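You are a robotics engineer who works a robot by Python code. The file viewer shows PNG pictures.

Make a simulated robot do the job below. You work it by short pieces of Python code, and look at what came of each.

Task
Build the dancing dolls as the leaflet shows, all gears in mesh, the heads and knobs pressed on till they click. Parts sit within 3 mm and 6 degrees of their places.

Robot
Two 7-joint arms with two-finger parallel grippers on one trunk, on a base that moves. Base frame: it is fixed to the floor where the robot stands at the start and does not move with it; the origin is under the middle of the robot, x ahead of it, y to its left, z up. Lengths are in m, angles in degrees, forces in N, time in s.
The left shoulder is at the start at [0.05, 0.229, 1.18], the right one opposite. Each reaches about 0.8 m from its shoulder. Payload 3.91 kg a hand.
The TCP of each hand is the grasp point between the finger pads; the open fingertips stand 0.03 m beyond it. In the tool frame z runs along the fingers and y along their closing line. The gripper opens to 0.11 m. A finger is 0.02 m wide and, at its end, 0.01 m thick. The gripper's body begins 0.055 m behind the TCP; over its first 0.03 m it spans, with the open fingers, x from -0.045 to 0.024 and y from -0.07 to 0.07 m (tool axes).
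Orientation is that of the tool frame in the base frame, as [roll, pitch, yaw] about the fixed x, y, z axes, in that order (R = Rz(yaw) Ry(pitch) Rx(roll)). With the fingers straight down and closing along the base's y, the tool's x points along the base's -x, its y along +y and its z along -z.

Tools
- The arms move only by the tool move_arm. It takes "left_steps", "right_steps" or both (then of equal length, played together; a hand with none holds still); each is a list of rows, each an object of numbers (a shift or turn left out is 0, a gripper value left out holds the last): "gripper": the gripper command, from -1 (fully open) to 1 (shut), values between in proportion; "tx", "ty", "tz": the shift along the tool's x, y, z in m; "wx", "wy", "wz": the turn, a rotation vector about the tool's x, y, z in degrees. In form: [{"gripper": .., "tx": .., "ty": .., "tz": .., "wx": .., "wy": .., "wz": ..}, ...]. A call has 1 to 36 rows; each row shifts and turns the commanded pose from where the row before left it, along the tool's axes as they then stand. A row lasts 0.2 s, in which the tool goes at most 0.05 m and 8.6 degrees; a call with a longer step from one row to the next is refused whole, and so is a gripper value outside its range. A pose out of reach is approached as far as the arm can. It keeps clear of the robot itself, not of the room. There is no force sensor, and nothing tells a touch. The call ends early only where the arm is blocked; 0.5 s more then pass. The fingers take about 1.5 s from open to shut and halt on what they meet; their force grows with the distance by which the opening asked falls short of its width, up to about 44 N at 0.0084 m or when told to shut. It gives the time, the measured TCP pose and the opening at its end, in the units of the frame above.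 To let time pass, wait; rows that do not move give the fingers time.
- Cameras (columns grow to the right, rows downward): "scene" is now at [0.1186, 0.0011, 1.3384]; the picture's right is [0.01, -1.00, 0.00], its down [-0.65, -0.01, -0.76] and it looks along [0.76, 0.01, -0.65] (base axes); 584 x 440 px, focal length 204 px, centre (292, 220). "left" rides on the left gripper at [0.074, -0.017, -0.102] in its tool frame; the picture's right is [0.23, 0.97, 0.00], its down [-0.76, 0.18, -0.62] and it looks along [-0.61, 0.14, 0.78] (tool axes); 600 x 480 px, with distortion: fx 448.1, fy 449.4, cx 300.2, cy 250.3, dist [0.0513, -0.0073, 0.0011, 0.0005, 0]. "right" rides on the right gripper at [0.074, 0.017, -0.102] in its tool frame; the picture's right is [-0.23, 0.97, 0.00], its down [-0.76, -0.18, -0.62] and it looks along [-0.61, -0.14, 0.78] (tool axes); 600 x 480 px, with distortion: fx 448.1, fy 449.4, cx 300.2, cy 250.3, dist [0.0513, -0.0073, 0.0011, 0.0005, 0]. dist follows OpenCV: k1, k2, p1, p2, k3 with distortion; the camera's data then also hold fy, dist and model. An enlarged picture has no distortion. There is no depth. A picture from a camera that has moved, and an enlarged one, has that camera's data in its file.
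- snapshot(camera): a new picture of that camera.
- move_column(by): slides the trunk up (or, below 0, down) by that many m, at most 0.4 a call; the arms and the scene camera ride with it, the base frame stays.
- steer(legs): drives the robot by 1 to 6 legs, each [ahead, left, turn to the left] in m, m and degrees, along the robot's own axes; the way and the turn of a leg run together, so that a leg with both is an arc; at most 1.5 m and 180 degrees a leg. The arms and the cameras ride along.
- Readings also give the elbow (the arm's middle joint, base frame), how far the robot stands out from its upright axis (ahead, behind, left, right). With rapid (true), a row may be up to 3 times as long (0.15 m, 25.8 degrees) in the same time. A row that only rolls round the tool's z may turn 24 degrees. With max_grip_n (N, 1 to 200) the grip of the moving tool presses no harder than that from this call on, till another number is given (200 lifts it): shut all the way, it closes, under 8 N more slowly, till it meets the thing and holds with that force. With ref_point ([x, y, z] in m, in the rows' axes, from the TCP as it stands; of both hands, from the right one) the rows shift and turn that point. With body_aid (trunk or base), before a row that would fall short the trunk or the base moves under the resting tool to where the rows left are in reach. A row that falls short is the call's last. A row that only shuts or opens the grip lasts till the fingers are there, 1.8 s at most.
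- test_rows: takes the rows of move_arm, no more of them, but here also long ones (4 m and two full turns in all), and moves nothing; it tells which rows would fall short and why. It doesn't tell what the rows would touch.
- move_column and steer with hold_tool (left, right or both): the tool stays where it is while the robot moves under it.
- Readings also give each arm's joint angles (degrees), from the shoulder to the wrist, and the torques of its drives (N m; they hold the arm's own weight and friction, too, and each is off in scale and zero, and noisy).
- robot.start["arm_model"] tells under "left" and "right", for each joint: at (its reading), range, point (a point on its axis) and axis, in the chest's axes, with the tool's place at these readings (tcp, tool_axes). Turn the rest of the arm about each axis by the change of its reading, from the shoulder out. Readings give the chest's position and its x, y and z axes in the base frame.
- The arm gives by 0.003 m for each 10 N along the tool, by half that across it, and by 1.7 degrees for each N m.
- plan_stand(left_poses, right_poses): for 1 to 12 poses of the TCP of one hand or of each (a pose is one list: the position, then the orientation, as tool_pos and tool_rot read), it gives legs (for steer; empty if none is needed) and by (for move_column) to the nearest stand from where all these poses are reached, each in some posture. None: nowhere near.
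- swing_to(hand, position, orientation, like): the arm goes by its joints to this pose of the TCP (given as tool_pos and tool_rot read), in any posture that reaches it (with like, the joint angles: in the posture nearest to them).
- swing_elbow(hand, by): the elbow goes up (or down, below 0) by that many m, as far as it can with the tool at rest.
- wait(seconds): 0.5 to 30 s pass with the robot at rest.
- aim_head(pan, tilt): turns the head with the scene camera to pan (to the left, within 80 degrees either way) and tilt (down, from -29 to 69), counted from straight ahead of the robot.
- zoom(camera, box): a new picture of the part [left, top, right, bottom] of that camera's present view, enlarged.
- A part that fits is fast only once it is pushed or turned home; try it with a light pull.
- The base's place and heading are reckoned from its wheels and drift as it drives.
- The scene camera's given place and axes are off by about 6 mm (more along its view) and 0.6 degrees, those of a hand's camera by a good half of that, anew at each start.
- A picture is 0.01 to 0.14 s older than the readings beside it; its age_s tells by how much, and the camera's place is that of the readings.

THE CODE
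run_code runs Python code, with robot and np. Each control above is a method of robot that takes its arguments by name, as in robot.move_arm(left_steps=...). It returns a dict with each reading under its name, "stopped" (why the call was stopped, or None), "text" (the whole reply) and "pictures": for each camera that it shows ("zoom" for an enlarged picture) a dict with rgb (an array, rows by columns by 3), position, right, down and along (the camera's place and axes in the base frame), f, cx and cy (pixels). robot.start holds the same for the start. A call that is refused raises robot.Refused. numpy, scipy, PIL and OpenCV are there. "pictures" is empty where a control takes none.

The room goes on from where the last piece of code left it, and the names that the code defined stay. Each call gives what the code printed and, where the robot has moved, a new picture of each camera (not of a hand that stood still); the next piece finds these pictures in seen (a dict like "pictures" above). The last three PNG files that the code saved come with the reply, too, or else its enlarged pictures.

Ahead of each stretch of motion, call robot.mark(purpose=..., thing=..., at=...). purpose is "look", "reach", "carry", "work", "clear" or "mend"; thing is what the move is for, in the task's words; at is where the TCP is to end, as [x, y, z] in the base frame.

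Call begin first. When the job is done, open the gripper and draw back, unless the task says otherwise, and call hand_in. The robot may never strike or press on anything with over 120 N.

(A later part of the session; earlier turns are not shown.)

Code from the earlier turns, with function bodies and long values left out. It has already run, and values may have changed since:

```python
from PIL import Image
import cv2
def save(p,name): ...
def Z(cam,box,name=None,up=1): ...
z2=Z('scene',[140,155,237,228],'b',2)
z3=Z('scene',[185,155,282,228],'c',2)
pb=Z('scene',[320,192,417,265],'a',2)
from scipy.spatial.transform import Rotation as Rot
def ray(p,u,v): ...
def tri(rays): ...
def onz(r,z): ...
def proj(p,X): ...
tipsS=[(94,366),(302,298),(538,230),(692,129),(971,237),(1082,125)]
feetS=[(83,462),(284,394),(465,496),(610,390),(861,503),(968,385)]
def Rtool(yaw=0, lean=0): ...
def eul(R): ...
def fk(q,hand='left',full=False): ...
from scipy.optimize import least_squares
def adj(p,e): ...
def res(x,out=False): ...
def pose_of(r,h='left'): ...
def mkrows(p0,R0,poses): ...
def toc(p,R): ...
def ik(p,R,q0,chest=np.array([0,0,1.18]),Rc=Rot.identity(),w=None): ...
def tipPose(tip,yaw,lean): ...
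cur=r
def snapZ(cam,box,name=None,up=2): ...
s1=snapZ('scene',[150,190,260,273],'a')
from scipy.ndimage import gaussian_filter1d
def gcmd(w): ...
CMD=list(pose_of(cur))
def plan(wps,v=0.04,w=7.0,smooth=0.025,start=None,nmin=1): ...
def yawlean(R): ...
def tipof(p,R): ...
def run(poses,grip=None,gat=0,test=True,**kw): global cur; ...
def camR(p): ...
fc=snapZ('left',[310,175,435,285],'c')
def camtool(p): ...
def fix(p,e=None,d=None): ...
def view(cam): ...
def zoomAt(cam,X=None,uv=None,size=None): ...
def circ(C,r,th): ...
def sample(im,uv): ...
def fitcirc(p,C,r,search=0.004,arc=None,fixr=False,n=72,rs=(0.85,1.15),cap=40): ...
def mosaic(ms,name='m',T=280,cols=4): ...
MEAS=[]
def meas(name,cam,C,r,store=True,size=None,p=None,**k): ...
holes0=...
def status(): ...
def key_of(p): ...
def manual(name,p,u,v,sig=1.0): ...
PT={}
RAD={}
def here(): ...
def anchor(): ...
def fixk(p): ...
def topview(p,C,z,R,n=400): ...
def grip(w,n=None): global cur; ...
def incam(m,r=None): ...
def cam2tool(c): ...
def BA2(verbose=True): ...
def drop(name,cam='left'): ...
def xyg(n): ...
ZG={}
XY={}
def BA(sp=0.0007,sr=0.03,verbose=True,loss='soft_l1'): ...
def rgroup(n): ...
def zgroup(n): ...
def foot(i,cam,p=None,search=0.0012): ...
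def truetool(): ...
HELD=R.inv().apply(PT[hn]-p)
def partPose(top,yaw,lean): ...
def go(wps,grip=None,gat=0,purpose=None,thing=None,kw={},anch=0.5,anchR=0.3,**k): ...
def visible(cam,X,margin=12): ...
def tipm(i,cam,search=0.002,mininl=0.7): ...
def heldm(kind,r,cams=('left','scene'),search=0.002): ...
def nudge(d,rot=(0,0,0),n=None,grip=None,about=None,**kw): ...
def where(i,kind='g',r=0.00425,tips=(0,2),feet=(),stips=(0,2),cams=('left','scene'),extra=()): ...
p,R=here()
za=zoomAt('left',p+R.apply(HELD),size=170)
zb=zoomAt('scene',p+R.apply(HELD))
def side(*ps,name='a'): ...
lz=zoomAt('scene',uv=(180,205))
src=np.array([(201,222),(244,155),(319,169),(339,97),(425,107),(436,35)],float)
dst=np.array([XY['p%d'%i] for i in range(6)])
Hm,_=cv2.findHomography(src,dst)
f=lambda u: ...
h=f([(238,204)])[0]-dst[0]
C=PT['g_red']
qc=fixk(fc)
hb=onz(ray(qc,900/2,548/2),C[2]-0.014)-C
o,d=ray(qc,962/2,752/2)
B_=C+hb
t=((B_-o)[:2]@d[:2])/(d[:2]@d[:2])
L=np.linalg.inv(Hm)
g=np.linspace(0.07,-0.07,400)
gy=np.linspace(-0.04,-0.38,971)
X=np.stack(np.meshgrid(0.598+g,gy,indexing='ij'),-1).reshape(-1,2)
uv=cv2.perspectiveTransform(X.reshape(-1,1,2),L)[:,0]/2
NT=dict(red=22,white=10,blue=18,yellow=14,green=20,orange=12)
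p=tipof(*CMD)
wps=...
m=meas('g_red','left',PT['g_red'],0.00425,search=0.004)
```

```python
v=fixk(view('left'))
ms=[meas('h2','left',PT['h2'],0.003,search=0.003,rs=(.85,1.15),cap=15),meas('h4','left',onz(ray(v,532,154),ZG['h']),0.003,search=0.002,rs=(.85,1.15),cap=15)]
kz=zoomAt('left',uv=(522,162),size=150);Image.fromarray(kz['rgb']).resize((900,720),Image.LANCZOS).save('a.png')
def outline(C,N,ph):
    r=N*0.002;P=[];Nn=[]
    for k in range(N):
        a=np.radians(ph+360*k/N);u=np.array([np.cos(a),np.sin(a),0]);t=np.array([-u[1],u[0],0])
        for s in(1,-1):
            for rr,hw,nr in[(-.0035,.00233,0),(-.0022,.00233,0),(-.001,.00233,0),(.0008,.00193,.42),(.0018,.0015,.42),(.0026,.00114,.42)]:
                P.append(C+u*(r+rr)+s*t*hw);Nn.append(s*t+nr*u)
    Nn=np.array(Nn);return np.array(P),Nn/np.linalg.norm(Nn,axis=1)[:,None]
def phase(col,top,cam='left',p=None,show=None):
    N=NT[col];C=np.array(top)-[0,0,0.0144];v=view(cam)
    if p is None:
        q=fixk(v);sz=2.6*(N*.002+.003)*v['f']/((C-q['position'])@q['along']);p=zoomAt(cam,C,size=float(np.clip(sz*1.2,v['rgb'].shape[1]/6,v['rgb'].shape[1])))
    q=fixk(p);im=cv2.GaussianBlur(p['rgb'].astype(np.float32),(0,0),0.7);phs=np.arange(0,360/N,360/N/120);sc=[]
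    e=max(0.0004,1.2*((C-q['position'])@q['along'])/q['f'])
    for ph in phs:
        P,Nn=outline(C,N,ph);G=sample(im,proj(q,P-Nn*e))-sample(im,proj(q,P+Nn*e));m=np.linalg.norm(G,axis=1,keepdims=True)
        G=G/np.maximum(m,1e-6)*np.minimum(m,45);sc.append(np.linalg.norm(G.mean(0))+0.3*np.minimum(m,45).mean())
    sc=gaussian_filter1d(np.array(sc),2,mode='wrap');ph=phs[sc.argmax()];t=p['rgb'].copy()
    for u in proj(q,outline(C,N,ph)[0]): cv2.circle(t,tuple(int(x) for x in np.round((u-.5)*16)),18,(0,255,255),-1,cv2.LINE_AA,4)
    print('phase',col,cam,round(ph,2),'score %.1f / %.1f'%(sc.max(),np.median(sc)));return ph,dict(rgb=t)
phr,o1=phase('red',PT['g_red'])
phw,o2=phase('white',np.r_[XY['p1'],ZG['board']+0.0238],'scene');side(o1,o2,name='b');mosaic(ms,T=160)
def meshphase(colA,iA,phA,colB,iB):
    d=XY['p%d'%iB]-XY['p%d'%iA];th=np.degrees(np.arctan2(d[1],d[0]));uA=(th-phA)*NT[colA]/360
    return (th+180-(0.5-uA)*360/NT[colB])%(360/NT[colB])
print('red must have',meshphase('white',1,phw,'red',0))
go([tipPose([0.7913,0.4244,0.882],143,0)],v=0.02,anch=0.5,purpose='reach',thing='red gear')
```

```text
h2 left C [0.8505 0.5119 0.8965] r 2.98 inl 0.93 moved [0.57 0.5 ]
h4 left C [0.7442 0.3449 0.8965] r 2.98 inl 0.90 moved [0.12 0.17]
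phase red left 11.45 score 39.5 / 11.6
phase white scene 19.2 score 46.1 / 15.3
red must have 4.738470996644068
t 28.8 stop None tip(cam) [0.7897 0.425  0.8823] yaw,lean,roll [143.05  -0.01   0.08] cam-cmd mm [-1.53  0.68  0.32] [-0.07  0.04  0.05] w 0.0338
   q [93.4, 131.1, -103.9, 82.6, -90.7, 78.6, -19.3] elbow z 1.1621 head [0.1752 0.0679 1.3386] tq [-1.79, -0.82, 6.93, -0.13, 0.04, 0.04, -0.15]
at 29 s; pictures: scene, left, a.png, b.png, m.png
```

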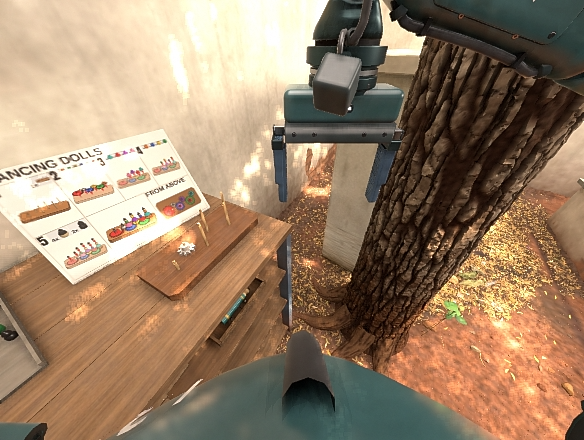

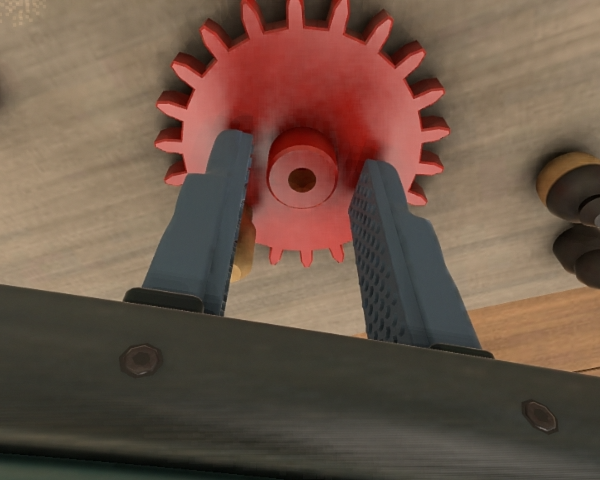

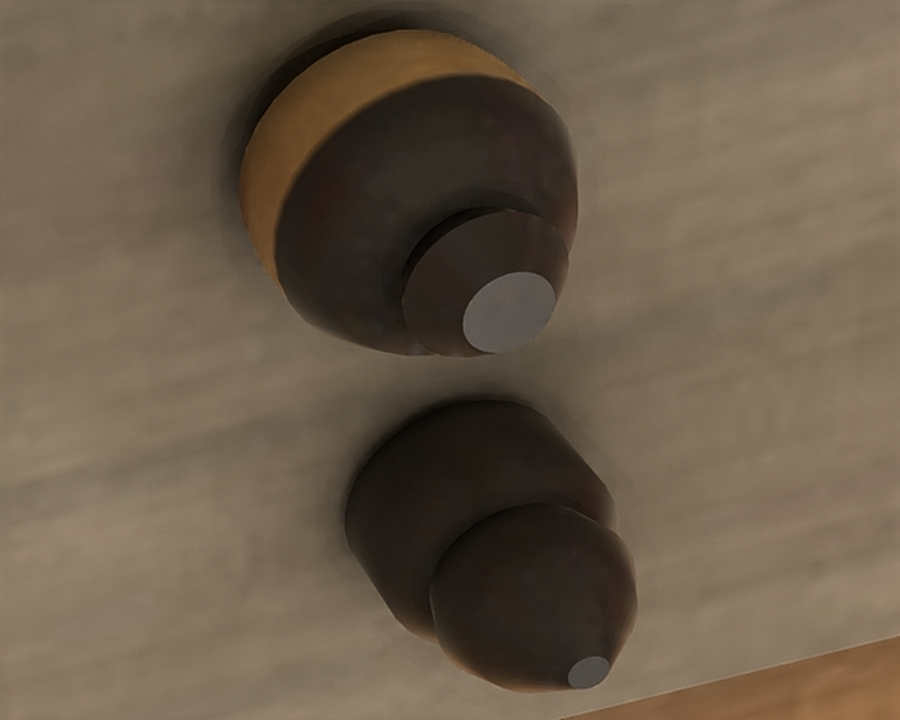

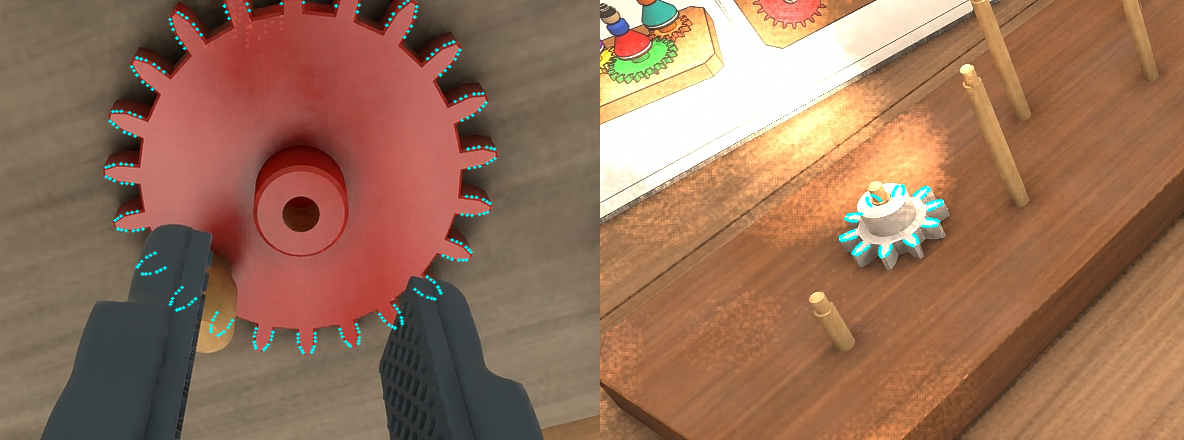

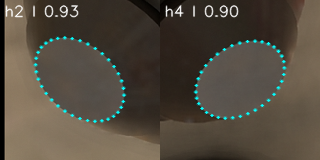

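```python
m=meas('g_red','left',PT['g_red'],0.00425,search=0.003);BA(verbose=False)
p,R=truetool();h0=R.inv().apply(PT['g_red']-p);print('before',h0)
grip(0,18)
def inhand(r,rkey,h0,store=False,**k):
    global HELD
    p,R=here();m=meas('held','left',p+R.apply(h0),r,search=0.003,store=False,rs=(.96,1.04),**k)
    hs=cam2tool(incam(m,RAD.get(rkey,r)));o=cam2tool(np.zeros(3));d=hs-o;up=R.inv().apply([0,0,1.0])
    hz=o+d*((h0-o)@up)/(d@up);print('in hand by size',hs,'by height',hz);HELD=0.3*hs+0.7*hz;return m
m=inhand(0.00425,'bore_g',h0)
p,R=here();ph,o1=phase('red',p+R.apply(HELD));REL=ph-yawlean(R)[0]
def yawfor(col,phase_needed,near):
    pt=360/NT[col];y=phase_needed-REL;return y+pt*np.round((near-y)/pt)
Y=yawfor('red',4.74,-60.5);print('yaw at the peg',Y)
p=tipof(*CMD)
wps=[tipPose([p[0],p[1],0.945],143,0),tipPose([0.72,0.30,0.99],80,0),tipPose([0.60,0.02,1.0],-25,0),partPose(np.r_[XY['p0'],0.962],Y,0)]
go(wps,purpose='carry',thing='red gear',w=8.4,v=0.045,smooth=0.03)
```

```text
g_red left C [0.7925 0.4245 0.8908] r 4.25 inl 1.00 moved [1.23 0.06]
cost 20.4 n 66 big 0 [] now [('left', [-0.6, -0.27, 0.44], [-0.0, 0.0, 0.0])]
before [ 0.0021 -0.0011  0.0224]
t 30.1 stop None tip(cam) [0.7898 0.4236 0.8827] yaw,lean,roll [143.09  -0.28  -0.17] cam-cmd mm [-1.69 -0.81  0.68] [-0.04 -0.33  0.09] w 0.0213
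   q [94.2, 131.4, -103.6, 83.0, -91.7, 79.1, -18.9] elbow z 1.1596 head [0.1754 0.068  1.3375] tq [-1.99, -1.03, 7.07, -0.36, 0.05, 0.09, -0.16]
held left C [0.7911 0.4227 0.8903] r 4.26 inl 1.00 moved [-0.98 -0.46]
in hand by size [ 0.0015 -0.0001  0.0225] by height [ 0.0016 -0.0001  0.0224]
phase red left 11.05 score 38.7 / 10.2
yaw at the peg -59.57983790043241
t 36.1 stop None tip(cam) [ 0.5879 -0.0958  0.9534] yaw,lean,roll [-59.68   0.12  -0.09] cam-cmd mm [ 0.4   0.95 -1.02] [-0.15  0.01 -0.1 ] w 0.0213
   q [83.7, 64.4, -83.2, 107.2, -92.3, 91.7, -131.2] elbow z 1.1657 head [0.1754 0.068  1.3382] tq [7.96, 0.62, 7.54, 0.27, -0.06, 0.04, -0.15]
at 36 s; pictures: scene, left, 233_zoom.png, 237_zoom.png, 238_zoom.png
```

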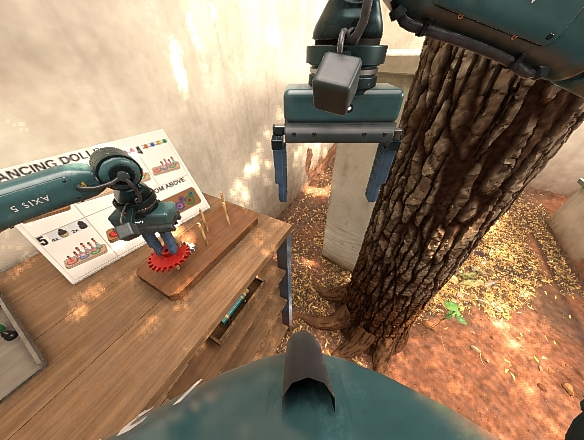

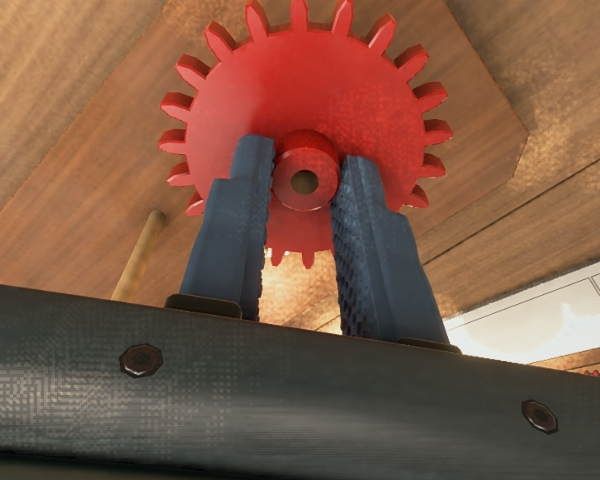

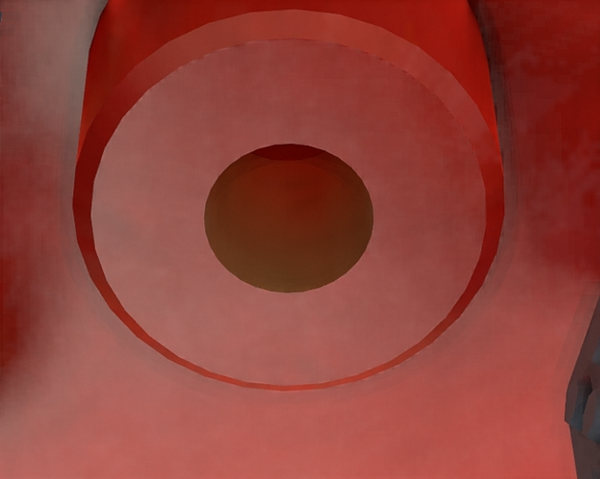

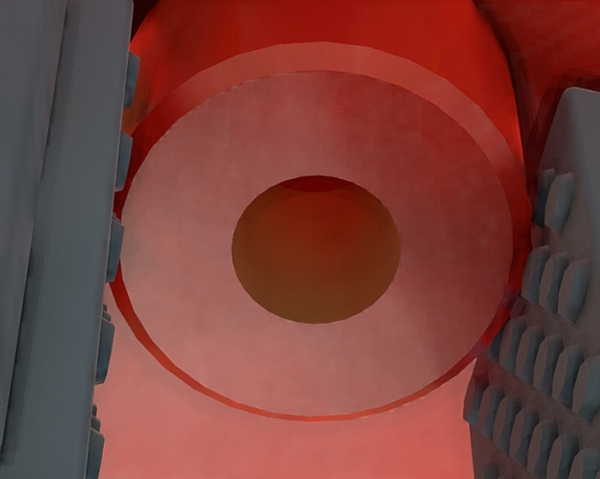

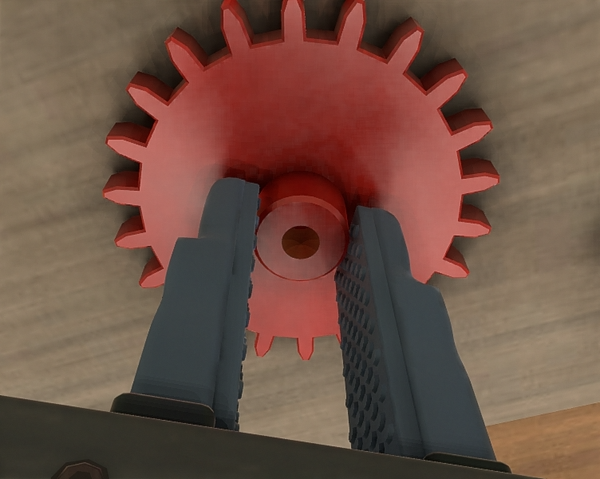

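```python
off,z=where(0,tips=(),feet=(2,),stips=(2,4))
p,R=truetool();ph,o1=phase('red',p+R.apply(HELD));zb=zoomAt('scene',p+R.apply(HELD));side(o1,zb)
```

```text
p2:foot left C [ 0.576  -0.1926  0.8867] r 4.00 inl 0.88 moved [-0.08  0.49]
p2 scene C [ 0.5761 -0.193   0.9734] r 3.04 inl 0.94 moved [0.05 0.05]
p4 scene C [ 0.5755 -0.2939  0.9734] r 2.97 inl 0.97 moved [ 0.   -0.01]
heldg36.1 left C [ 0.587  -0.0946  0.961 ] r 4.27 inl 1.00 moved [0. 0.]
heldg36.1 scene C [ 0.5869 -0.0951  0.961 ] r 4.20 inl 1.00 moved [-0.09 -0.56]
cost 21.0 n 71 big 0 [] now [('left', [0.07, -0.43, -0.12], [-0.0, -0.0, 0.0]), ('scene', [-0.01, 0.0, 0.01], [0.0, -0.0, -0.0])]
top [ 0.5871 -0.095   0.9608] in tool [ 0.0015 -0.0001  0.0225] OFFSET mm [0.46 0.3 ]
phase red left 4.64 score 31.3 / 6.6
at 36 s; pictures: m.png, a.png
```

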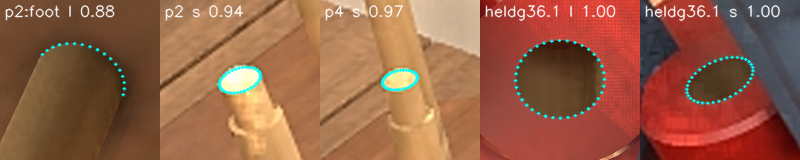

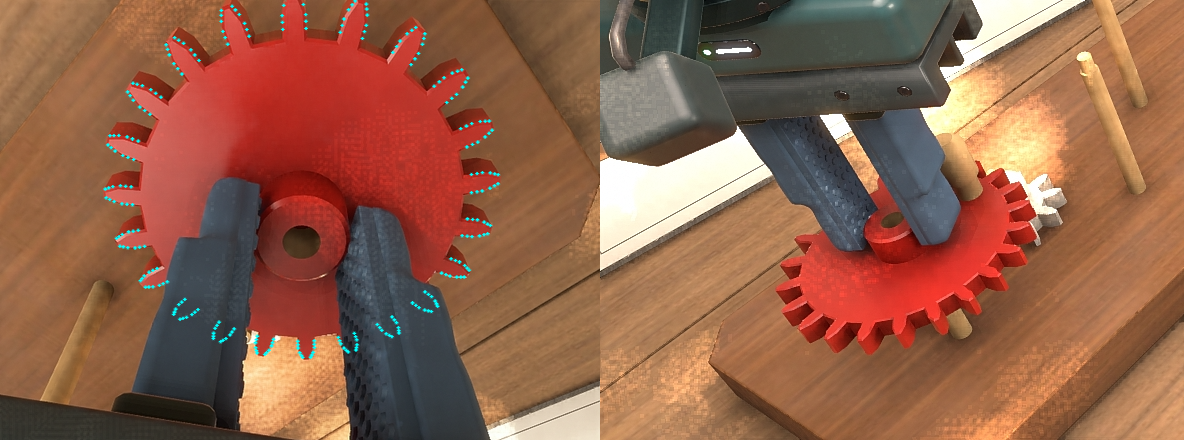

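```python
nudge([-0.4,-0.4,-25],n=4)
off,z=where(0,tips=(),feet=(2,),stips=(2,4))
```

```text
t 37.2 stop None tip(cam) [ 0.5859 -0.0965  0.9294] yaw,lean,roll [-59.49   0.14  -0.01] cam-cmd mm [-1.28  0.66 -0.07] [-0.13 -0.06  0.09] w 0.0213
   q [81.1, 64.0, -84.3, 107.1, -94.5, 88.8, -130.9] elbow z 1.1585 head [0.1753 0.0678 1.3382] tq [8.0, 0.8, 7.12, 0.6, -0.01, 0.04, -0.14]
   dq [-2.6 -0.4 -1.1 -0.1 -2.2 -2.9  0.3]
p2:foot left C [ 0.5756 -0.1922  0.8866] r 4.00 inl 0.91 moved [-0.43  0.77]
p2 scene C [ 0.576  -0.193   0.9733] r 3.08 inl 0.99 moved [-0.07 -0.03]
p4 scene C [ 0.5754 -0.2939  0.9733] r 2.99 inl 0.96 moved [-0.12 -0.  ]
heldg37.2 left C [ 0.585  -0.0952  0.9369] r 4.27 inl 1.00 moved [-0.  0.]
heldg37.2 scene C [ 0.5856 -0.0959  0.9369] r 4.21 inl 0.93 moved [ 0.6  -0.69]
cost 21.6 n 76 big 0 [] now [('left', [0.29, -0.39, 0.23], [-0.0, -0.0, 0.0]), ('scene', [0.02, 0.03, 0.01], [0.0, -0.0, 0.0])]
top [ 0.5853 -0.0956  0.9371] in tool [ 0.0015 -0.0001  0.0225] OFFSET mm [-1.38 -0.4 ]
at 37 s; pictures: scene, left, m.png
```

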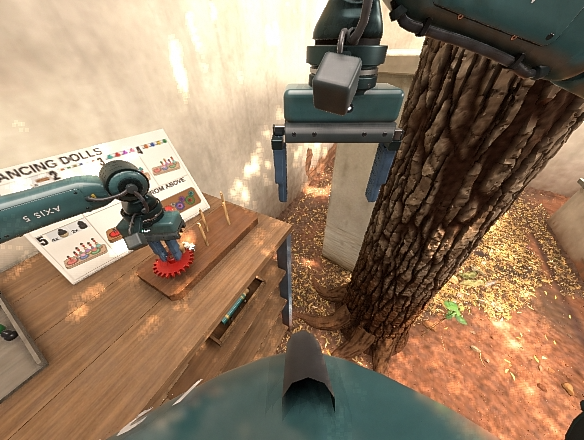

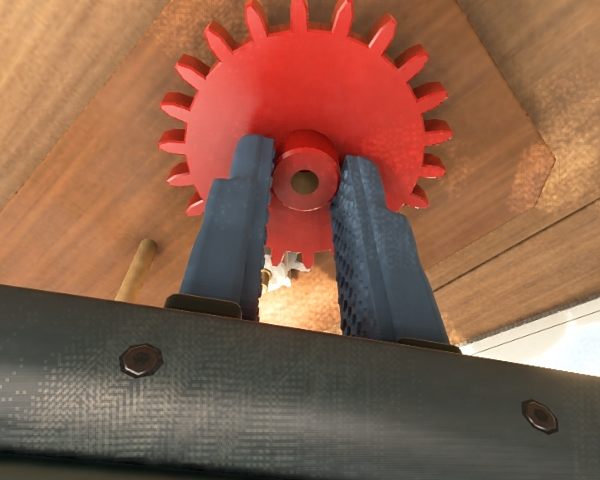

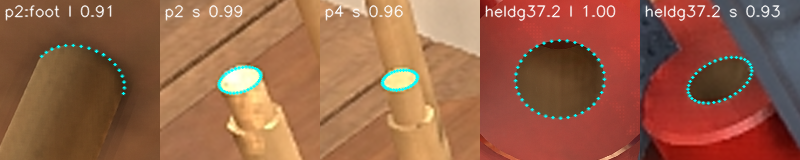

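```python
def lower(dx,dy,dz,n=None,dyaw=0,lead=1,first=2.0,**kw):
    """sideways part first (with a small drop), then straight down; mm"""
    n=n or int(np.clip(np.ceil(abs(dz)/7),2,14));p0,R0=CMD;R=Rot.from_euler('z',dyaw,degrees=True)*R0;b=p0+R0.apply(HELD)+np.array([dx,dy,0])/1e3-R.apply(HELD)
    first=min(first,abs(dz)/3);wt=np.array([min(1,(i+1)/1.5,(n-i)/2) for i in range(n)]);zs=np.r_[np.linspace(0,-first,lead+1)[1:],-first+(dz+first)*np.cumsum(wt)/wt.sum()]
    run([(b+[0,0,z/1e3],R) for z in zs],**kw)
lower(1.2,0.35,-26.0)
p,R=here();print(p+R.apply(HELD))
side(zoomAt('left',p+R.apply(HELD)+[0.01,-0.02,-0.01],size=220),zoomAt('scene',p+R.apply(HELD)))
```

```text
t 38.5 stop None tip(cam) [ 0.5877 -0.0961  0.9028] yaw,lean,roll [-59.45   0.03  -0.08] cam-cmd mm [-0.56  0.66 -0.64] [-0.06  0.06  0.13] w 0.0213
   q [78.1, 63.9, -85.5, 106.4, -96.8, 85.4, -131.2] elbow z 1.1516 head [0.1753 0.0677 1.3382] tq [7.52, 0.85, 5.92, 0.89, 0.48, 0.58, -0.18]
[ 0.5868 -0.0949  0.9104]
at 39 s; pictures: scene, left, a.png
```

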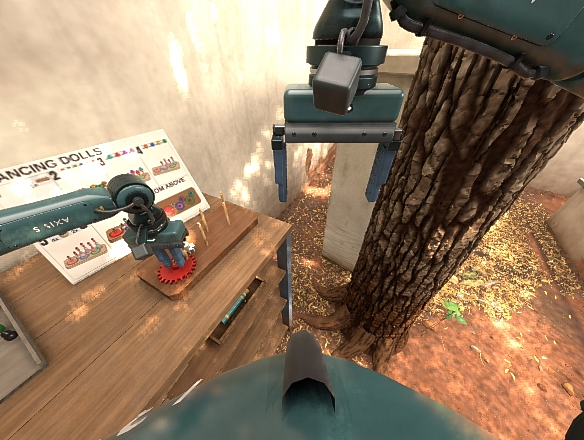

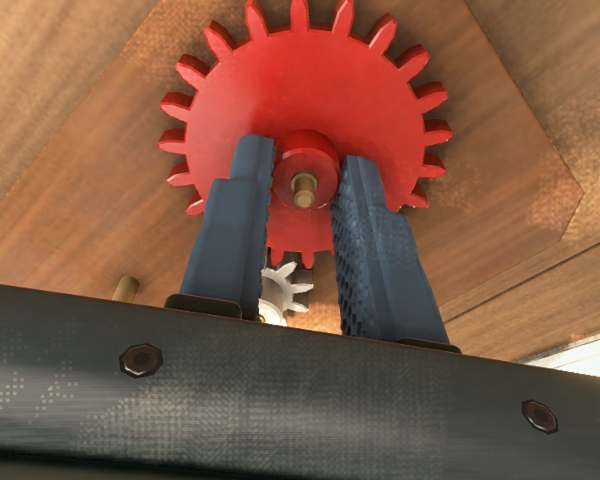

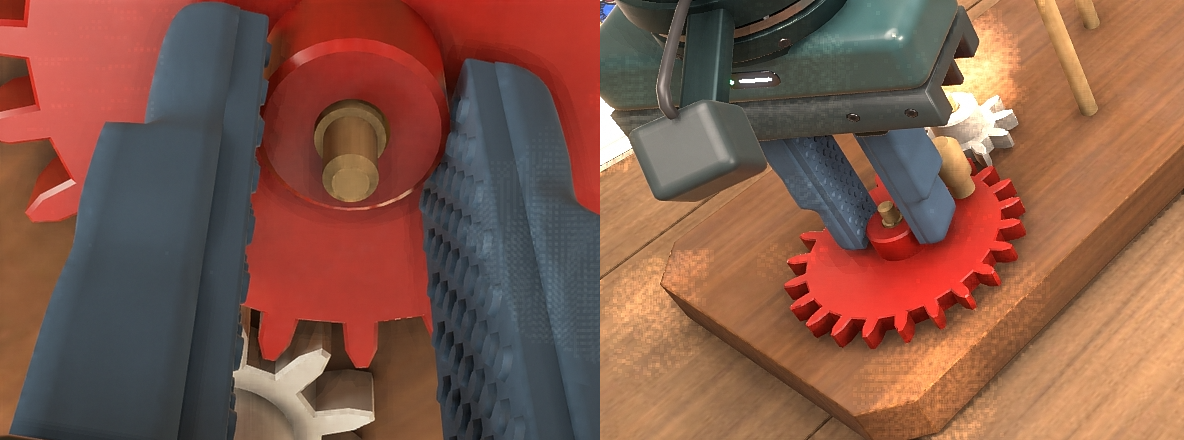

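```python
def fit0():
    ob=[(pb,tipsS[i],PT['p%d'%i]+[0,0,0.0004]) for i in range(6)]+[(pb,feetS[i],np.r_[XY['p%d'%i],ZG['board']]) for i in range(6)]
    for n,(p,uv) in TOPS0.items():
        if n in XY and n[0] in 'gh': ob.append((p,uv,np.r_[XY[n],ZG[n[0]]]))
    so=least_squares(lambda e:np.r_[np.concatenate([proj(adj(p,e),X)[0]-np.array(uv)/2 for p,uv,X in ob]),e[:3]/0.02],np.zeros(6),x_scale=1e-3,loss='soft_l1');print(so.x,np.abs(so.fun).max());return so.x
TOPS0=dict(holes0,g_white=(z2,(119,498)),g_blue=(z2,(632,174)),g_orange=(z2,(923,186)),g_yellow=(z3,(851,198)),s_teal=(z3,(601,152)),
 b_blue=(z2,(338,264)),b_yellow=(z2,(184,411)),b_orange=(z3,(911,292)),b_green=(z3,(833,411)),h1=(z2,(385,299)),h2=(z2,(431,343)),h3=(z2,(592,302)),h4=(z2,(798,523)),k1=(z2,(772,594)),k2=(z3,(836,459)))
E1=fit0()
for n in('s_red','s_pink','s_purple'):
    m=[m for m in MEAS if m['name']==n][0];print(n,tri([ray(adj(TOPS0[n][0],E1),*np.array(TOPS0[n][1])/2),ray(fixk(m['p']),*m['uv'])]))
print('k1',tri([ray(adj(z2,E1),772/2,594/2),ray(fixk(kz),589/1.5,673/1.5)]))
ZT=dict(g=ZG['g'],h=ZG['h'],s=0.902,b=0.886,k=0.894)
EST={n:onz(ray(adj(p,E1),*np.array(uv)/2),ZT[n[0]]) for n,(p,uv) in TOPS0.items()}
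S=np.array([0.3545,0.223])
for n,X in EST.items():print(n,X,XY.get(n),'d %.3f az %.0f'%(np.linalg.norm(X[:2]-S),np.degrees(np.arctan2(*(X[:2]-S)[::-1]))))
print('rims',[onz(ray(adj(p,E1),u/2,v/2),0.879) for p,u,v in[(z3,766,737),(z3,1017,184),(z2,513,127),(z2,0,560)]],'back edge',[onz(ray(adj(p,E1),u/2,v/2),0.861) for p,u,v in[(z2,413,130),(z3,1080,179)]])
```

```text
[-0.0051 -0.0023 -0.0062  0.0067  0.0048  0.0159] 1.3949641153741368
s_red (array([0.7069, 0.2661, 0.8999]), [0.00010263948443911194, 0.0001026394844392539])
s_pink (array([0.7737, 0.2714, 0.9003]), [9.546505451505918e-05, 9.546505451505102e-05])
s_purple (array([0.8867, 0.3764, 0.8998]), [0.000568497104015925, 0.0005684971040159304])
k1 (array([0.709 , 0.3416, 0.8928]), [0.0005462548196204874, 0.0005462548196205481])
s_red [0.7041 0.2648 0.902 ] [0.7007 0.2678] d 0.352 az 7
s_pink [0.7712 0.2703 0.902 ] [0.7641 0.2728] d 0.419 az 6
g_green [0.8843 0.2599 0.8901] [0.8841 0.2599] d 0.531 az 4
g_red [0.7915 0.4245 0.8901] [0.7914 0.4245] d 0.481 az 25
s_purple [0.8835 0.3743 0.902 ] [0.8704 0.3725] d 0.550 az 16
g_white [0.761  0.5744 0.8901] [0.7604 0.5736] d 0.537 az 41
g_blue [0.9896 0.4987 0.8901] None d 0.692 az 23
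g_orange [0.9813 0.3803 0.8901] None d 0.646 az 14
g_yellow [0.9741 0.195  0.8901] None d 0.620 az -3
s_teal [0.9875 0.2932 0.902 ] None d 0.637 az 6
b_blue [0.9234 0.5851 0.886 ] None d 0.674 az 32
b_yellow [0.8201 0.5873 0.886 ] None d 0.591 az 38
b_orange [0.9091 0.1627 0.886 ] None d 0.558 az -6
b_green [0.8273 0.1775 0.886 ] None d 0.475 az -5
h1 [0.8809 0.5428 0.8955] [0.8811 0.5429] d 0.616 az 31
h2 [0.8506 0.5118 0.8955] [0.8504 0.512 ] d 0.574 az 30
h3 [0.88   0.467  0.8955] None d 0.579 az 25
h4 [0.7432 0.3443 0.8955] [0.7443 0.3451] d 0.407 az 17
k1 [0.7076 0.3402 0.894 ] None d 0.372 az 18
k2 [0.7853 0.1683 0.894 ] None d 0.434 az -7
rims [array([0.6609, 0.1697, 0.879 ]), array([1.0087, 0.1355, 0.879 ]), array([1.0533, 0.5785, 0.879 ]), array([0.7415, 0.6075, 0.879 ])] back edge [array([1.0871, 0.6439, 0.861 ]), array([1.0491, 0.1152, 0.861 ])]
at 39 s; pictures: none, as the robot has not moved
```

```python
ZG['s']=0.900;ZT['s']=0.900
EST={n:onz(ray(adj(p,E1),*np.array(uv)/2),ZT[n[0]]) for n,(p,uv) in TOPS0.items()}
def reach(wps,**k):
    rows=mkrows(CMD[0],CMD[1],wps);return robot.test_rows(left_steps=rows)['text']
p=tipof(*CMD);G=EST['g_blue']
for L in(23,25,27):
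    wps=[tipPose([p[0],p[1],0.96],-59.5,0),tipPose([0.66,0.10,1.0],-10,8),tipPose([0.88,0.42,0.98],25,22),tipPose([G[0],G[1],0.93],31,L)]
    print(L,reach(wps+[tipPose([G[0]+.003,G[1]+.002,0.883],31,L)]))
```

```text
23 left hand would fall short: row 5 (row 5: joint 3 at its end (1 is at the shoulder); short by 0.034 m and 0.0 degrees; the last pose is in reach with the trunk moved by -0.05 m; with body_aid the robot looks for a place from which the rows are in reach)
25 every row is in reach
27 every row is in reach
at 39 s; pictures: scene
```

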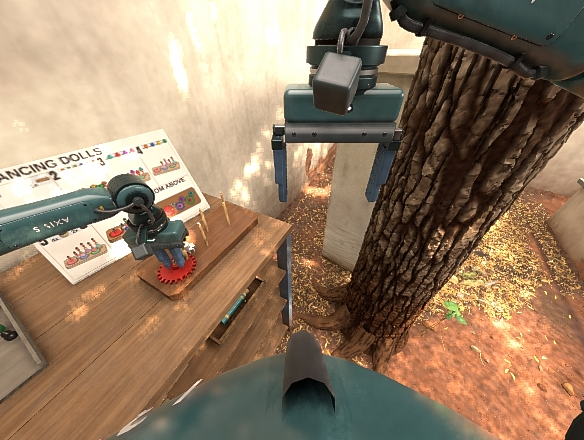

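```python
def blank():
    Image.fromarray(np.zeros((8,8,3),np.uint8)).save('m.png')
robot.mark(purpose='clear',thing='red gear',at=[0.587,-0.096,0.99])
grip(0.034)
go(wps,purpose='reach',thing='blue gear',w=8,v=0.045,smooth=0.03)
m=meas('g_blue','left',EST['g_blue'],0.00425,search=0.006);BA(verbose=False);print(PT['g_blue'])
ph,o1=phase('blue',PT['g_blue']);mosaic([m],T=160);side(o1)
```

```text
t 39.1 stop None tip(cam) [ 0.5878 -0.0958  0.9026] yaw,lean,roll [-59.57   0.07  -0.09] cam-cmd mm [-0.44  0.97 -0.89] [-0.11  0.04  0.01] w 0.0341
   q [78.1, 64.0, -85.5, 106.5, -96.8, 85.4, -131.1] elbow z 1.1514 head [0.1753 0.0679 1.3382] tq [8.0, 0.56, 7.13, 0.2, 0.11, 0.16, -0.17]
t 43.8 stop None tip(cam) [0.9924 0.4994 0.9329] yaw,lean,roll [30.94 26.93 -0.15] cam-cmd mm [2.77 0.73 2.89] [-0.16 -0.01 -0.06] w 0.0341
   q [98.9, 103.8, -108.8, 32.0, -95.2, 58.7, -150.8] elbow z 1.1668 head [0.1753 0.0679 1.3384] tq [-0.02, -1.82, 4.11, -1.08, -0.25, -0.29, -0.12]
g_blue left C [0.9885 0.4988 0.8901] r 4.29 inl 1.00 moved [-1.14  0.1 ]
cost 21.7 n 77 big 0 [] now [('left', [0.0, 0.0, -0.21], [-0.0, 0.0, 0.0])]
[0.9883 0.4986 0.8902]
phase blue left 5.17 score 25.2 / 5.1
at 44 s; pictures: scene, left, m.png, a.png
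```

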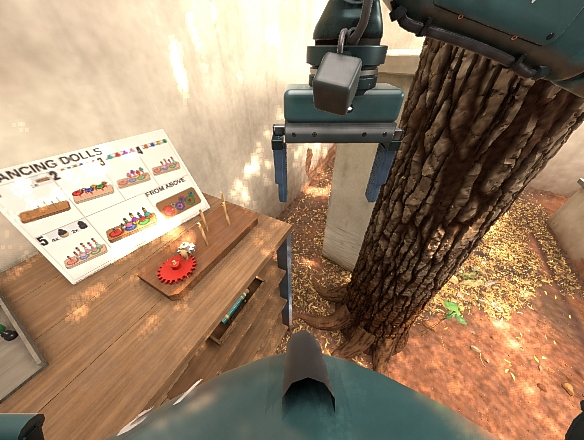

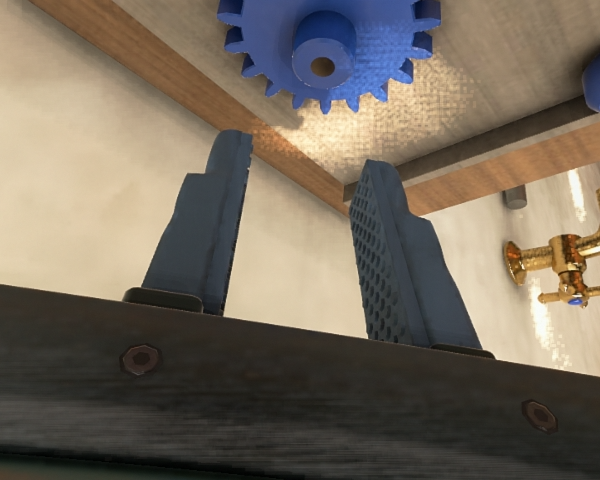

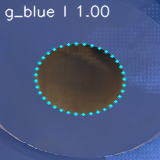

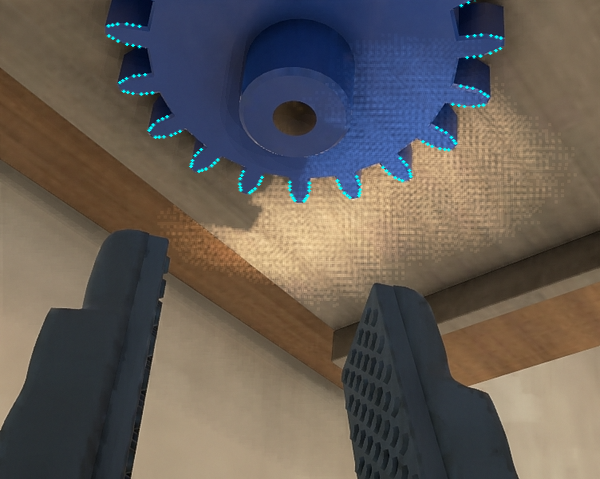

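```python
def hd(yaw): return np.array([np.cos(np.radians(yaw)),np.sin(np.radians(yaw)),0])
G=PT['g_blue'];go([tipPose(np.r_[G[:2],0.8832]+0.0025*hd(31),31,27)],v=0.02,anch=0.35,purpose='reach',thing='blue gear')
m=meas('g_blue','left',PT['g_blue'],0.00425,search=0.003);BA(verbose=False)
p,R=truetool();h0=R.inv().apply(PT['g_blue']-p);print('before',h0,'tip z',tipof(p,R))
side(zoomAt('left',PT['g_blue'],size=220))
```

```text
t 45.0 stop None tip(cam) [0.9928 0.5001 0.8848] yaw,lean,roll [30.93 26.92 -0.23] cam-cmd mm [2.34 0.34 1.66] [-0.24 -0.05 -0.07] w 0.0341
   q [111.2, 101.4, -134.7, 27.2, -82.6, 50.9, -152.7] elbow z 1.1493 head [0.1753 0.0679 1.3384] tq [0.15, -4.56, 3.43, -2.49, -0.23, -0.19, -0.11]
g_blue left C [0.9902 0.4974 0.8902] r 4.28 inl 1.00 moved [ 1.88 -1.18]
cost 24.1 n 78 big 0 [] now [('left', [-0.8, 0.68, -0.14], [0.0, 0.0, 0.0])]
before [ 0.001  -0.001   0.0233] tip z [0.992  0.5008 0.8847]
at 45 s; pictures: scene, left, a.png
```

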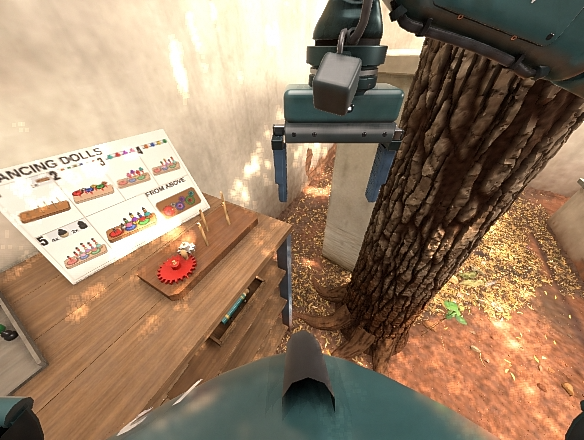

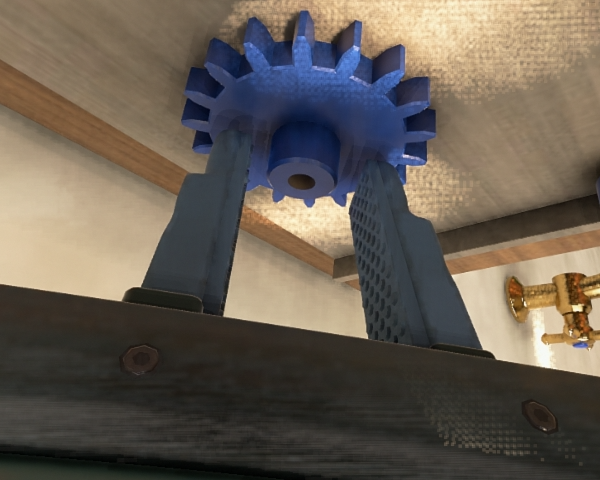

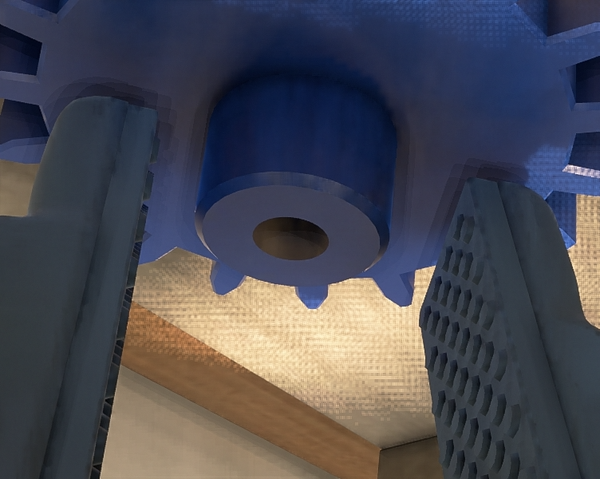

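```python
grip(0,20)
m=inhand(0.00425,'bore_g',h0)
p,R=here();ph,o1=phase('blue',p+R.apply(HELD));REL=ph-yawlean(R)[0];LEAN=yawlean(R)[1]
def seat(i): return np.r_[XY['p%d'%i],ZG['board']+0.0238]
phw,o2=phase('white',seat(1),'scene');phr,_=phase('red',seat(0),'scene');print('red wants',meshphase('white',1,phw,'red',0))
need=meshphase('white',1,phw,'blue',2);Y=yawfor('blue',need,3);print('need',need,'yaw',Y)
p=tipof(*CMD)
wps=[tipPose([p[0]-0.012,p[1]-0.006,0.945],31,27),tipPose([0.80,0.32,1.0],22,27),tipPose([0.62,-0.03,1.015],10,27),partPose(np.r_[XY['p2'],1.015],Y,27)]
print(reach(wps+[partPose(seat(2),Y,27)]))
side(o1,o2)
```

```text
t 46.2 stop None tip(cam) [0.9905 0.4998 0.8848] yaw,lean,roll [31.02 26.99  0.27] cam-cmd mm [ 0.14 -0.26  1.55] [0.23 0.15 0.02] w 0.0208
   q [111.1, 101.2, -135.1, 27.2, -82.7, 51.0, -152.4] elbow z 1.1489 head [0.1753 0.0679 1.3384] tq [0.79, -4.79, 2.75, -3.21, -0.05, -0.28, -0.18]
held left C [0.9875 0.4979 0.8903] r 4.28 inl 1.00 moved [-0.14  1.06]
in hand by size [ 0.0008 -0.0001  0.0231] by height [ 0.0006 -0.      0.0235]
phase blue left 5.17 score 29.7 / 6.8
phase white scene 19.2 score 38.7 / 13.6
phase red scene 4.64 score 52.0 / 16.5
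red wants 4.812936787139151
need 11.07032410142493 yaw -3.0799578433855075
every row is in reach
at 46 s; pictures: scene, left, a.png
```

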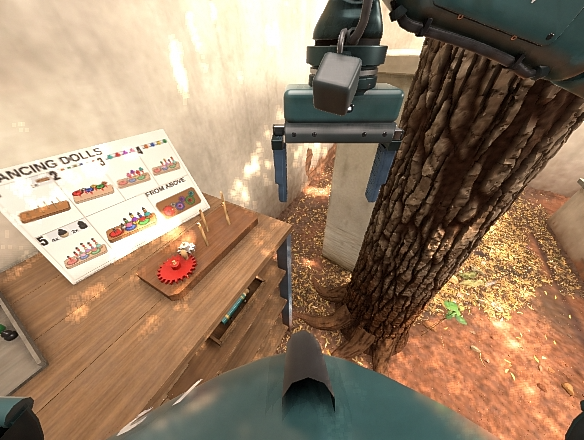

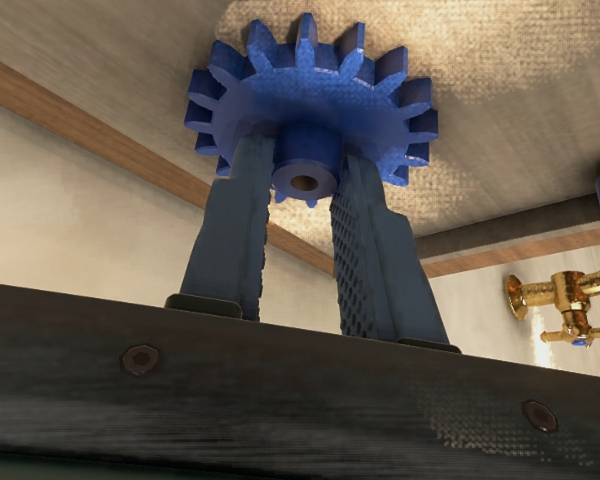

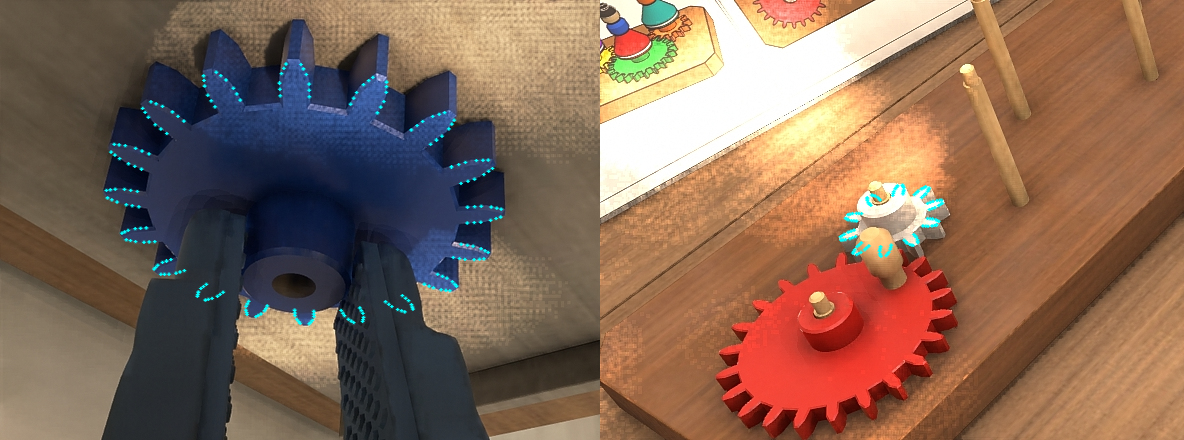

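```python
go(wps,purpose='carry',thing='blue gear',w=8,v=0.045,smooth=0.03)
off,z=where(2,tips=(0,1,2,3),feet=(2,3),stips=(0,4))
```

```text
t 51.1 stop None tip(cam) [ 0.5767 -0.1942  1.0069] yaw,lean,roll [-3.23 26.8   0.02] cam-cmd mm [-2.81 -1.01 -2.37] [ 0.03  0.2  -0.15] w 0.0208
   q [96.2, 40.6, -94.0, 98.4, -108.9, 102.6, -62.4] elbow z 1.205 head [0.1754 0.0681 1.3387] tq [10.07, -0.66, 7.34, -0.6, -0.48, 0.23, -0.12]
p0 left C [ 0.5867 -0.0963  0.9193] r 3.00 inl 1.00 moved [ 0.06 -1.1 ]
p1 left C [ 0.6154 -0.1518  0.9193] r 3.04 inl 0.22 moved [0.56 0.78]
p2 left C [ 0.5774 -0.1895  0.9732] r 2.91 inl 0.22 moved [1.32 3.52]
p3 left C [ 0.6188 -0.2423  0.9732] r 3.01 inl 0.72 moved [ 0.64 -1.31]
p2:foot left C [ 0.5742 -0.1931  0.8864] r 4.00 inl 0.12 moved [-1.89 -0.12]
p3:foot left C [ 0.6173 -0.2428  0.8864] r 4.00 inl 0.24 moved [-0.9  -1.81]
p0 scene C [ 0.5867 -0.0951  0.9193] r 3.00 inl 1.00 moved [0.06 0.08]
p4 scene C [ 0.5756 -0.2939  0.9732] r 2.96 inl 0.97 moved [0.05 0.02]
heldg51.1 left C [ 0.5726 -0.194   1.0126] r 4.25 inl 1.00 moved [-0.53 -0.03]
heldg51.1 scene C [ 0.5722 -0.1926  1.0126] r 3.84 inl 0.75 moved [-1.    1.37]
cost 29.0 n 84 big 0 [] now [('left', [-0.05, 0.87, -0.26], [0.02, -0.0, -0.01]), ('scene', [0.01, -0.0, -0.02], [-0.0, 0.0, 0.0])]
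top [ 0.5728 -0.1931  1.0122] in tool [ 0.001  -0.0001  0.0233] OFFSET mm [-3.15  0.02]
at 51 s; pictures: scene, left, m.png
```

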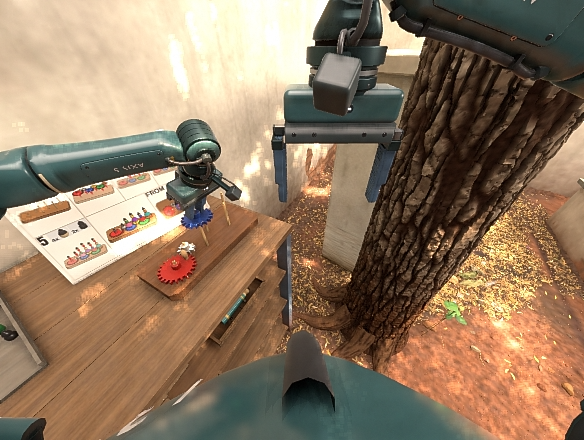

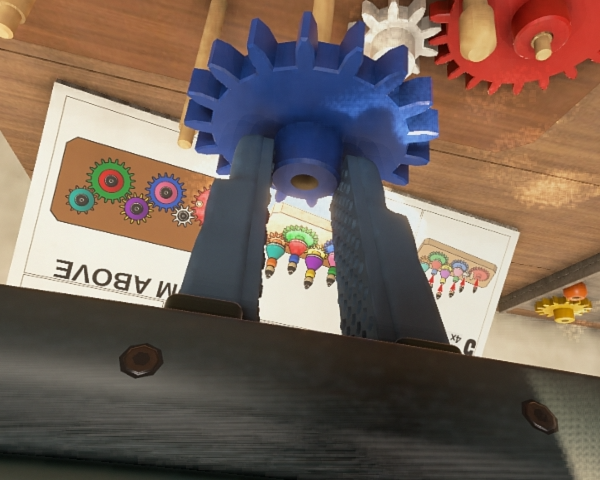

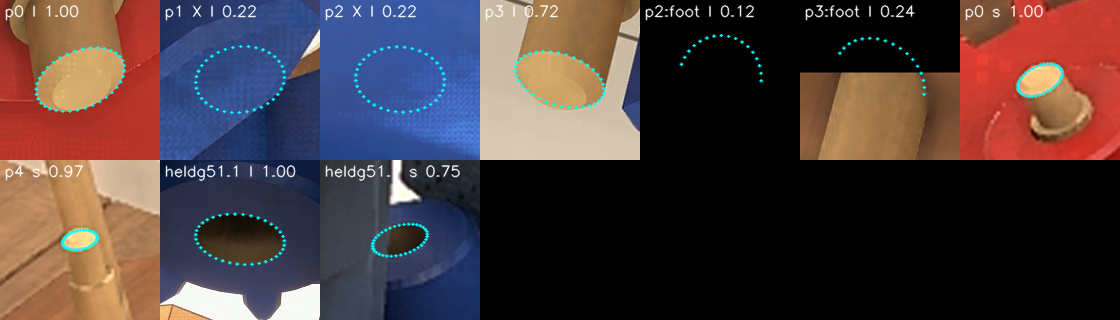

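```python
drop('heldg51.1','scene')
def heldm(kind,r,cams=('left','scene'),search=0.002):
    hn='held%s%.1f'%(kind,cur['time']);p,R=truetool();Hc=p+R.apply(HELD);out=[]
    for c in cams:
        m=meas(hn,c,Hc,r,search=search,rs=(.96,1.04));out.append(m)
        if m['inl']<0.78 or abs(m['r']/r-1)>0.055: MEAS[:]=[x for x in MEAS if x is not m];m['name']+=' X'
    return hn,out
lower(1.7,0,-12)
off,z=where(2,tips=(0,3,4),feet=(),stips=(0,4))
```

```text
t 52.1 stop None tip(cam) [ 0.5791 -0.1934  0.9957] yaw,lean,roll [-3.15 26.79  0.18] cam-cmd mm [-2.12 -0.3  -1.64] [ 0.19  0.2  -0.07] w 0.0208
   q [95.2, 40.9, -94.6, 98.3, -109.8, 101.5, -62.3] elbow z 1.2014 head [0.1753 0.0678 1.3387] tq [10.68, -0.2, 7.31, -0.31, -0.37, 0.25, -0.18]
p0 left C [ 0.5867 -0.0953  0.9191] r 3.00 inl 0.94 moved [-0.05 -0.02]
p3 left C [ 0.6179 -0.2413  0.9734] r 2.99 inl 0.69 moved [-0.24  0.04]
p0 scene C [ 0.5868 -0.0954  0.9191] r 3.01 inl 1.00 moved [ 0.1  -0.13]
p4 scene C [ 0.5753 -0.2944  0.9734] r 2.96 inl 0.96 moved [-0.   -0.07]
heldg52.1 left C [ 0.575  -0.1933  1.0013] r 4.25 inl 1.00 moved [-0.5  -0.03]
heldg52.1 scene C [ 0.5753 -0.1932  1.0013] r 4.03 inl 0.69 moved [-0.25  0.01]
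cost 26.6 n 87 big 0 [] now [('left', [0.08, 0.04, -0.04], [0.0, -0.0, -0.0]), ('scene', [-0.01, 0.03, -0.01], [0.0, 0.0, 0.0])]
top [ 0.5758 -0.1932  1.0008] in tool [0.0007 0.     0.0238] OFFSET mm [-0.13  0.  ]
at 52 s; pictures: scene, left, m.png
```

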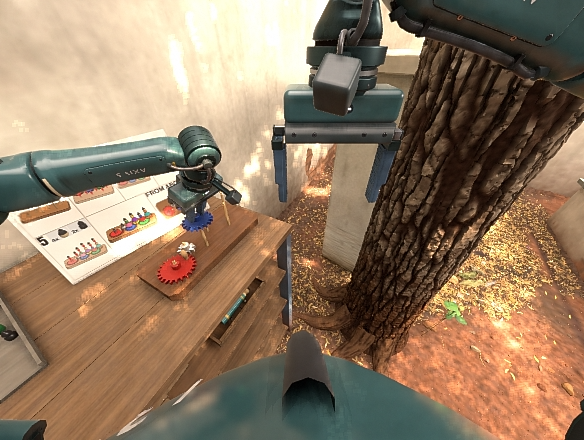

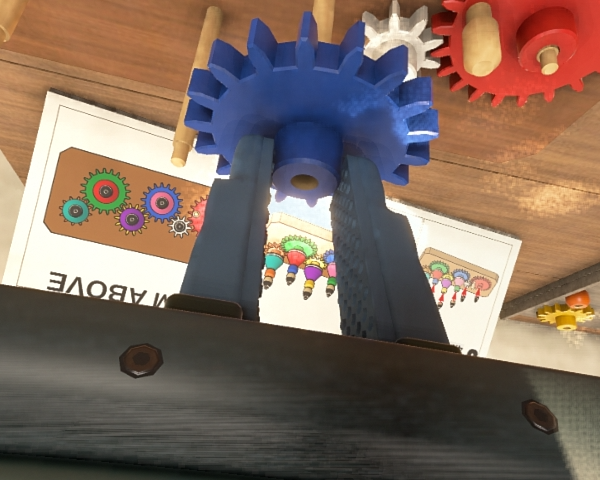

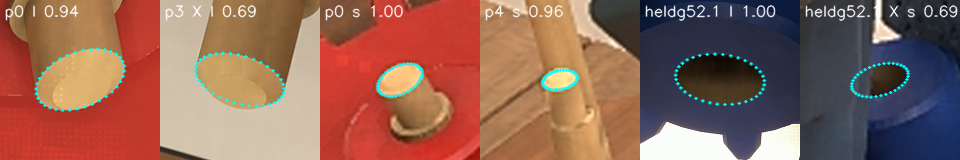

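```python
def tipm(i,cam,search=0.002,mininl=0.6):
    n='p%d'%i
    if not visible(cam,PT[n]): return None
    m=meas(n,cam,PT[n],0.003,search=search,rs=(.96,1.04))
    if m['inl']<mininl or abs(m['r']-0.003)>0.0002: MEAS[:]=[x for x in MEAS if x is not m];m['name']+=' X'
    return m
lower(0.1,0,-40,lead=1)
off,z=where(2,tips=(0,2,3),feet=(3,),stips=(0,4),cams=('left',))
p,R=truetool();ph,o1=phase('blue',p+R.apply(HELD));side(o1,zoomAt('scene',p+R.apply(HELD)))
```

```text
t 53.7 stop None tip(cam) [ 0.5803 -0.1936  0.955 ] yaw,lean,roll [-3.13 27.24  0.07] cam-cmd mm [-1.29 -0.5  -2.39] [ 0.06 -0.25 -0.05] w 0.0208
   q [91.2, 40.5, -96.7, 98.2, -113.4, 98.0, -60.2] elbow z 1.182 head [0.1757 0.0679 1.3387] tq [9.37, -0.82, 6.79, 1.11, 0.4, 0.01, -0.13]
p0 left C [ 0.5876 -0.0959  0.9192] r 3.00 inl 0.81 moved [ 0.93 -0.55]
p2 left C [ 0.5764 -0.1936  0.9734] r 2.98 inl 0.71 moved [ 0.49 -0.42]
p3 left C [ 0.6185 -0.2417  0.9734] r 2.99 inl 0.69 moved [ 0.39 -0.33]
p3:foot left C [ 0.6191 -0.2393  0.8863] r 4.00 inl 0.29 moved [1.04 1.97]
p0 scene C [ 0.5866 -0.0953  0.9192] r 2.97 inl 1.00 moved [-0.08 -0.01]
p4 scene C [ 0.5745 -0.2956  0.9734] r 2.91 inl 0.61 moved [-0.81 -1.33]
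heldg53.7 left C [ 0.5761 -0.1935  0.9607] r 4.27 inl 0.62 moved [-0.56 -0.03]
cost 34.0 n 92 big 1 [('p4', ('scene', 53.7), [-4.9, 1.2])] now [('left', [-0.86, 0.33, 0.25], [-0.01, 0.02, 0.03]), ('scene', [0.13, 0.01, -0.11], [0.01, 0.0, 0.01])]
Traceback (most recent call last):
  File "code49", line 8, in <module>
    off,z=where(2,tips=(0,2,3),feet=(3,),stips=(0,4),cams=('left',))
          ~~~~~^^^^^^^^^^^^^^^^^^^^^^^^^^^^^^^^^^^^^^^^^^^^^^^^^^^^^
  File "code32", line 13, in where
    p,R=truetool();off=(PT[hn][:2]-XY['p%d'%i])*1e3
                        ~~^^^^
KeyError: 'heldg53.7'
at 54 s; pictures: scene, left, m.png
```

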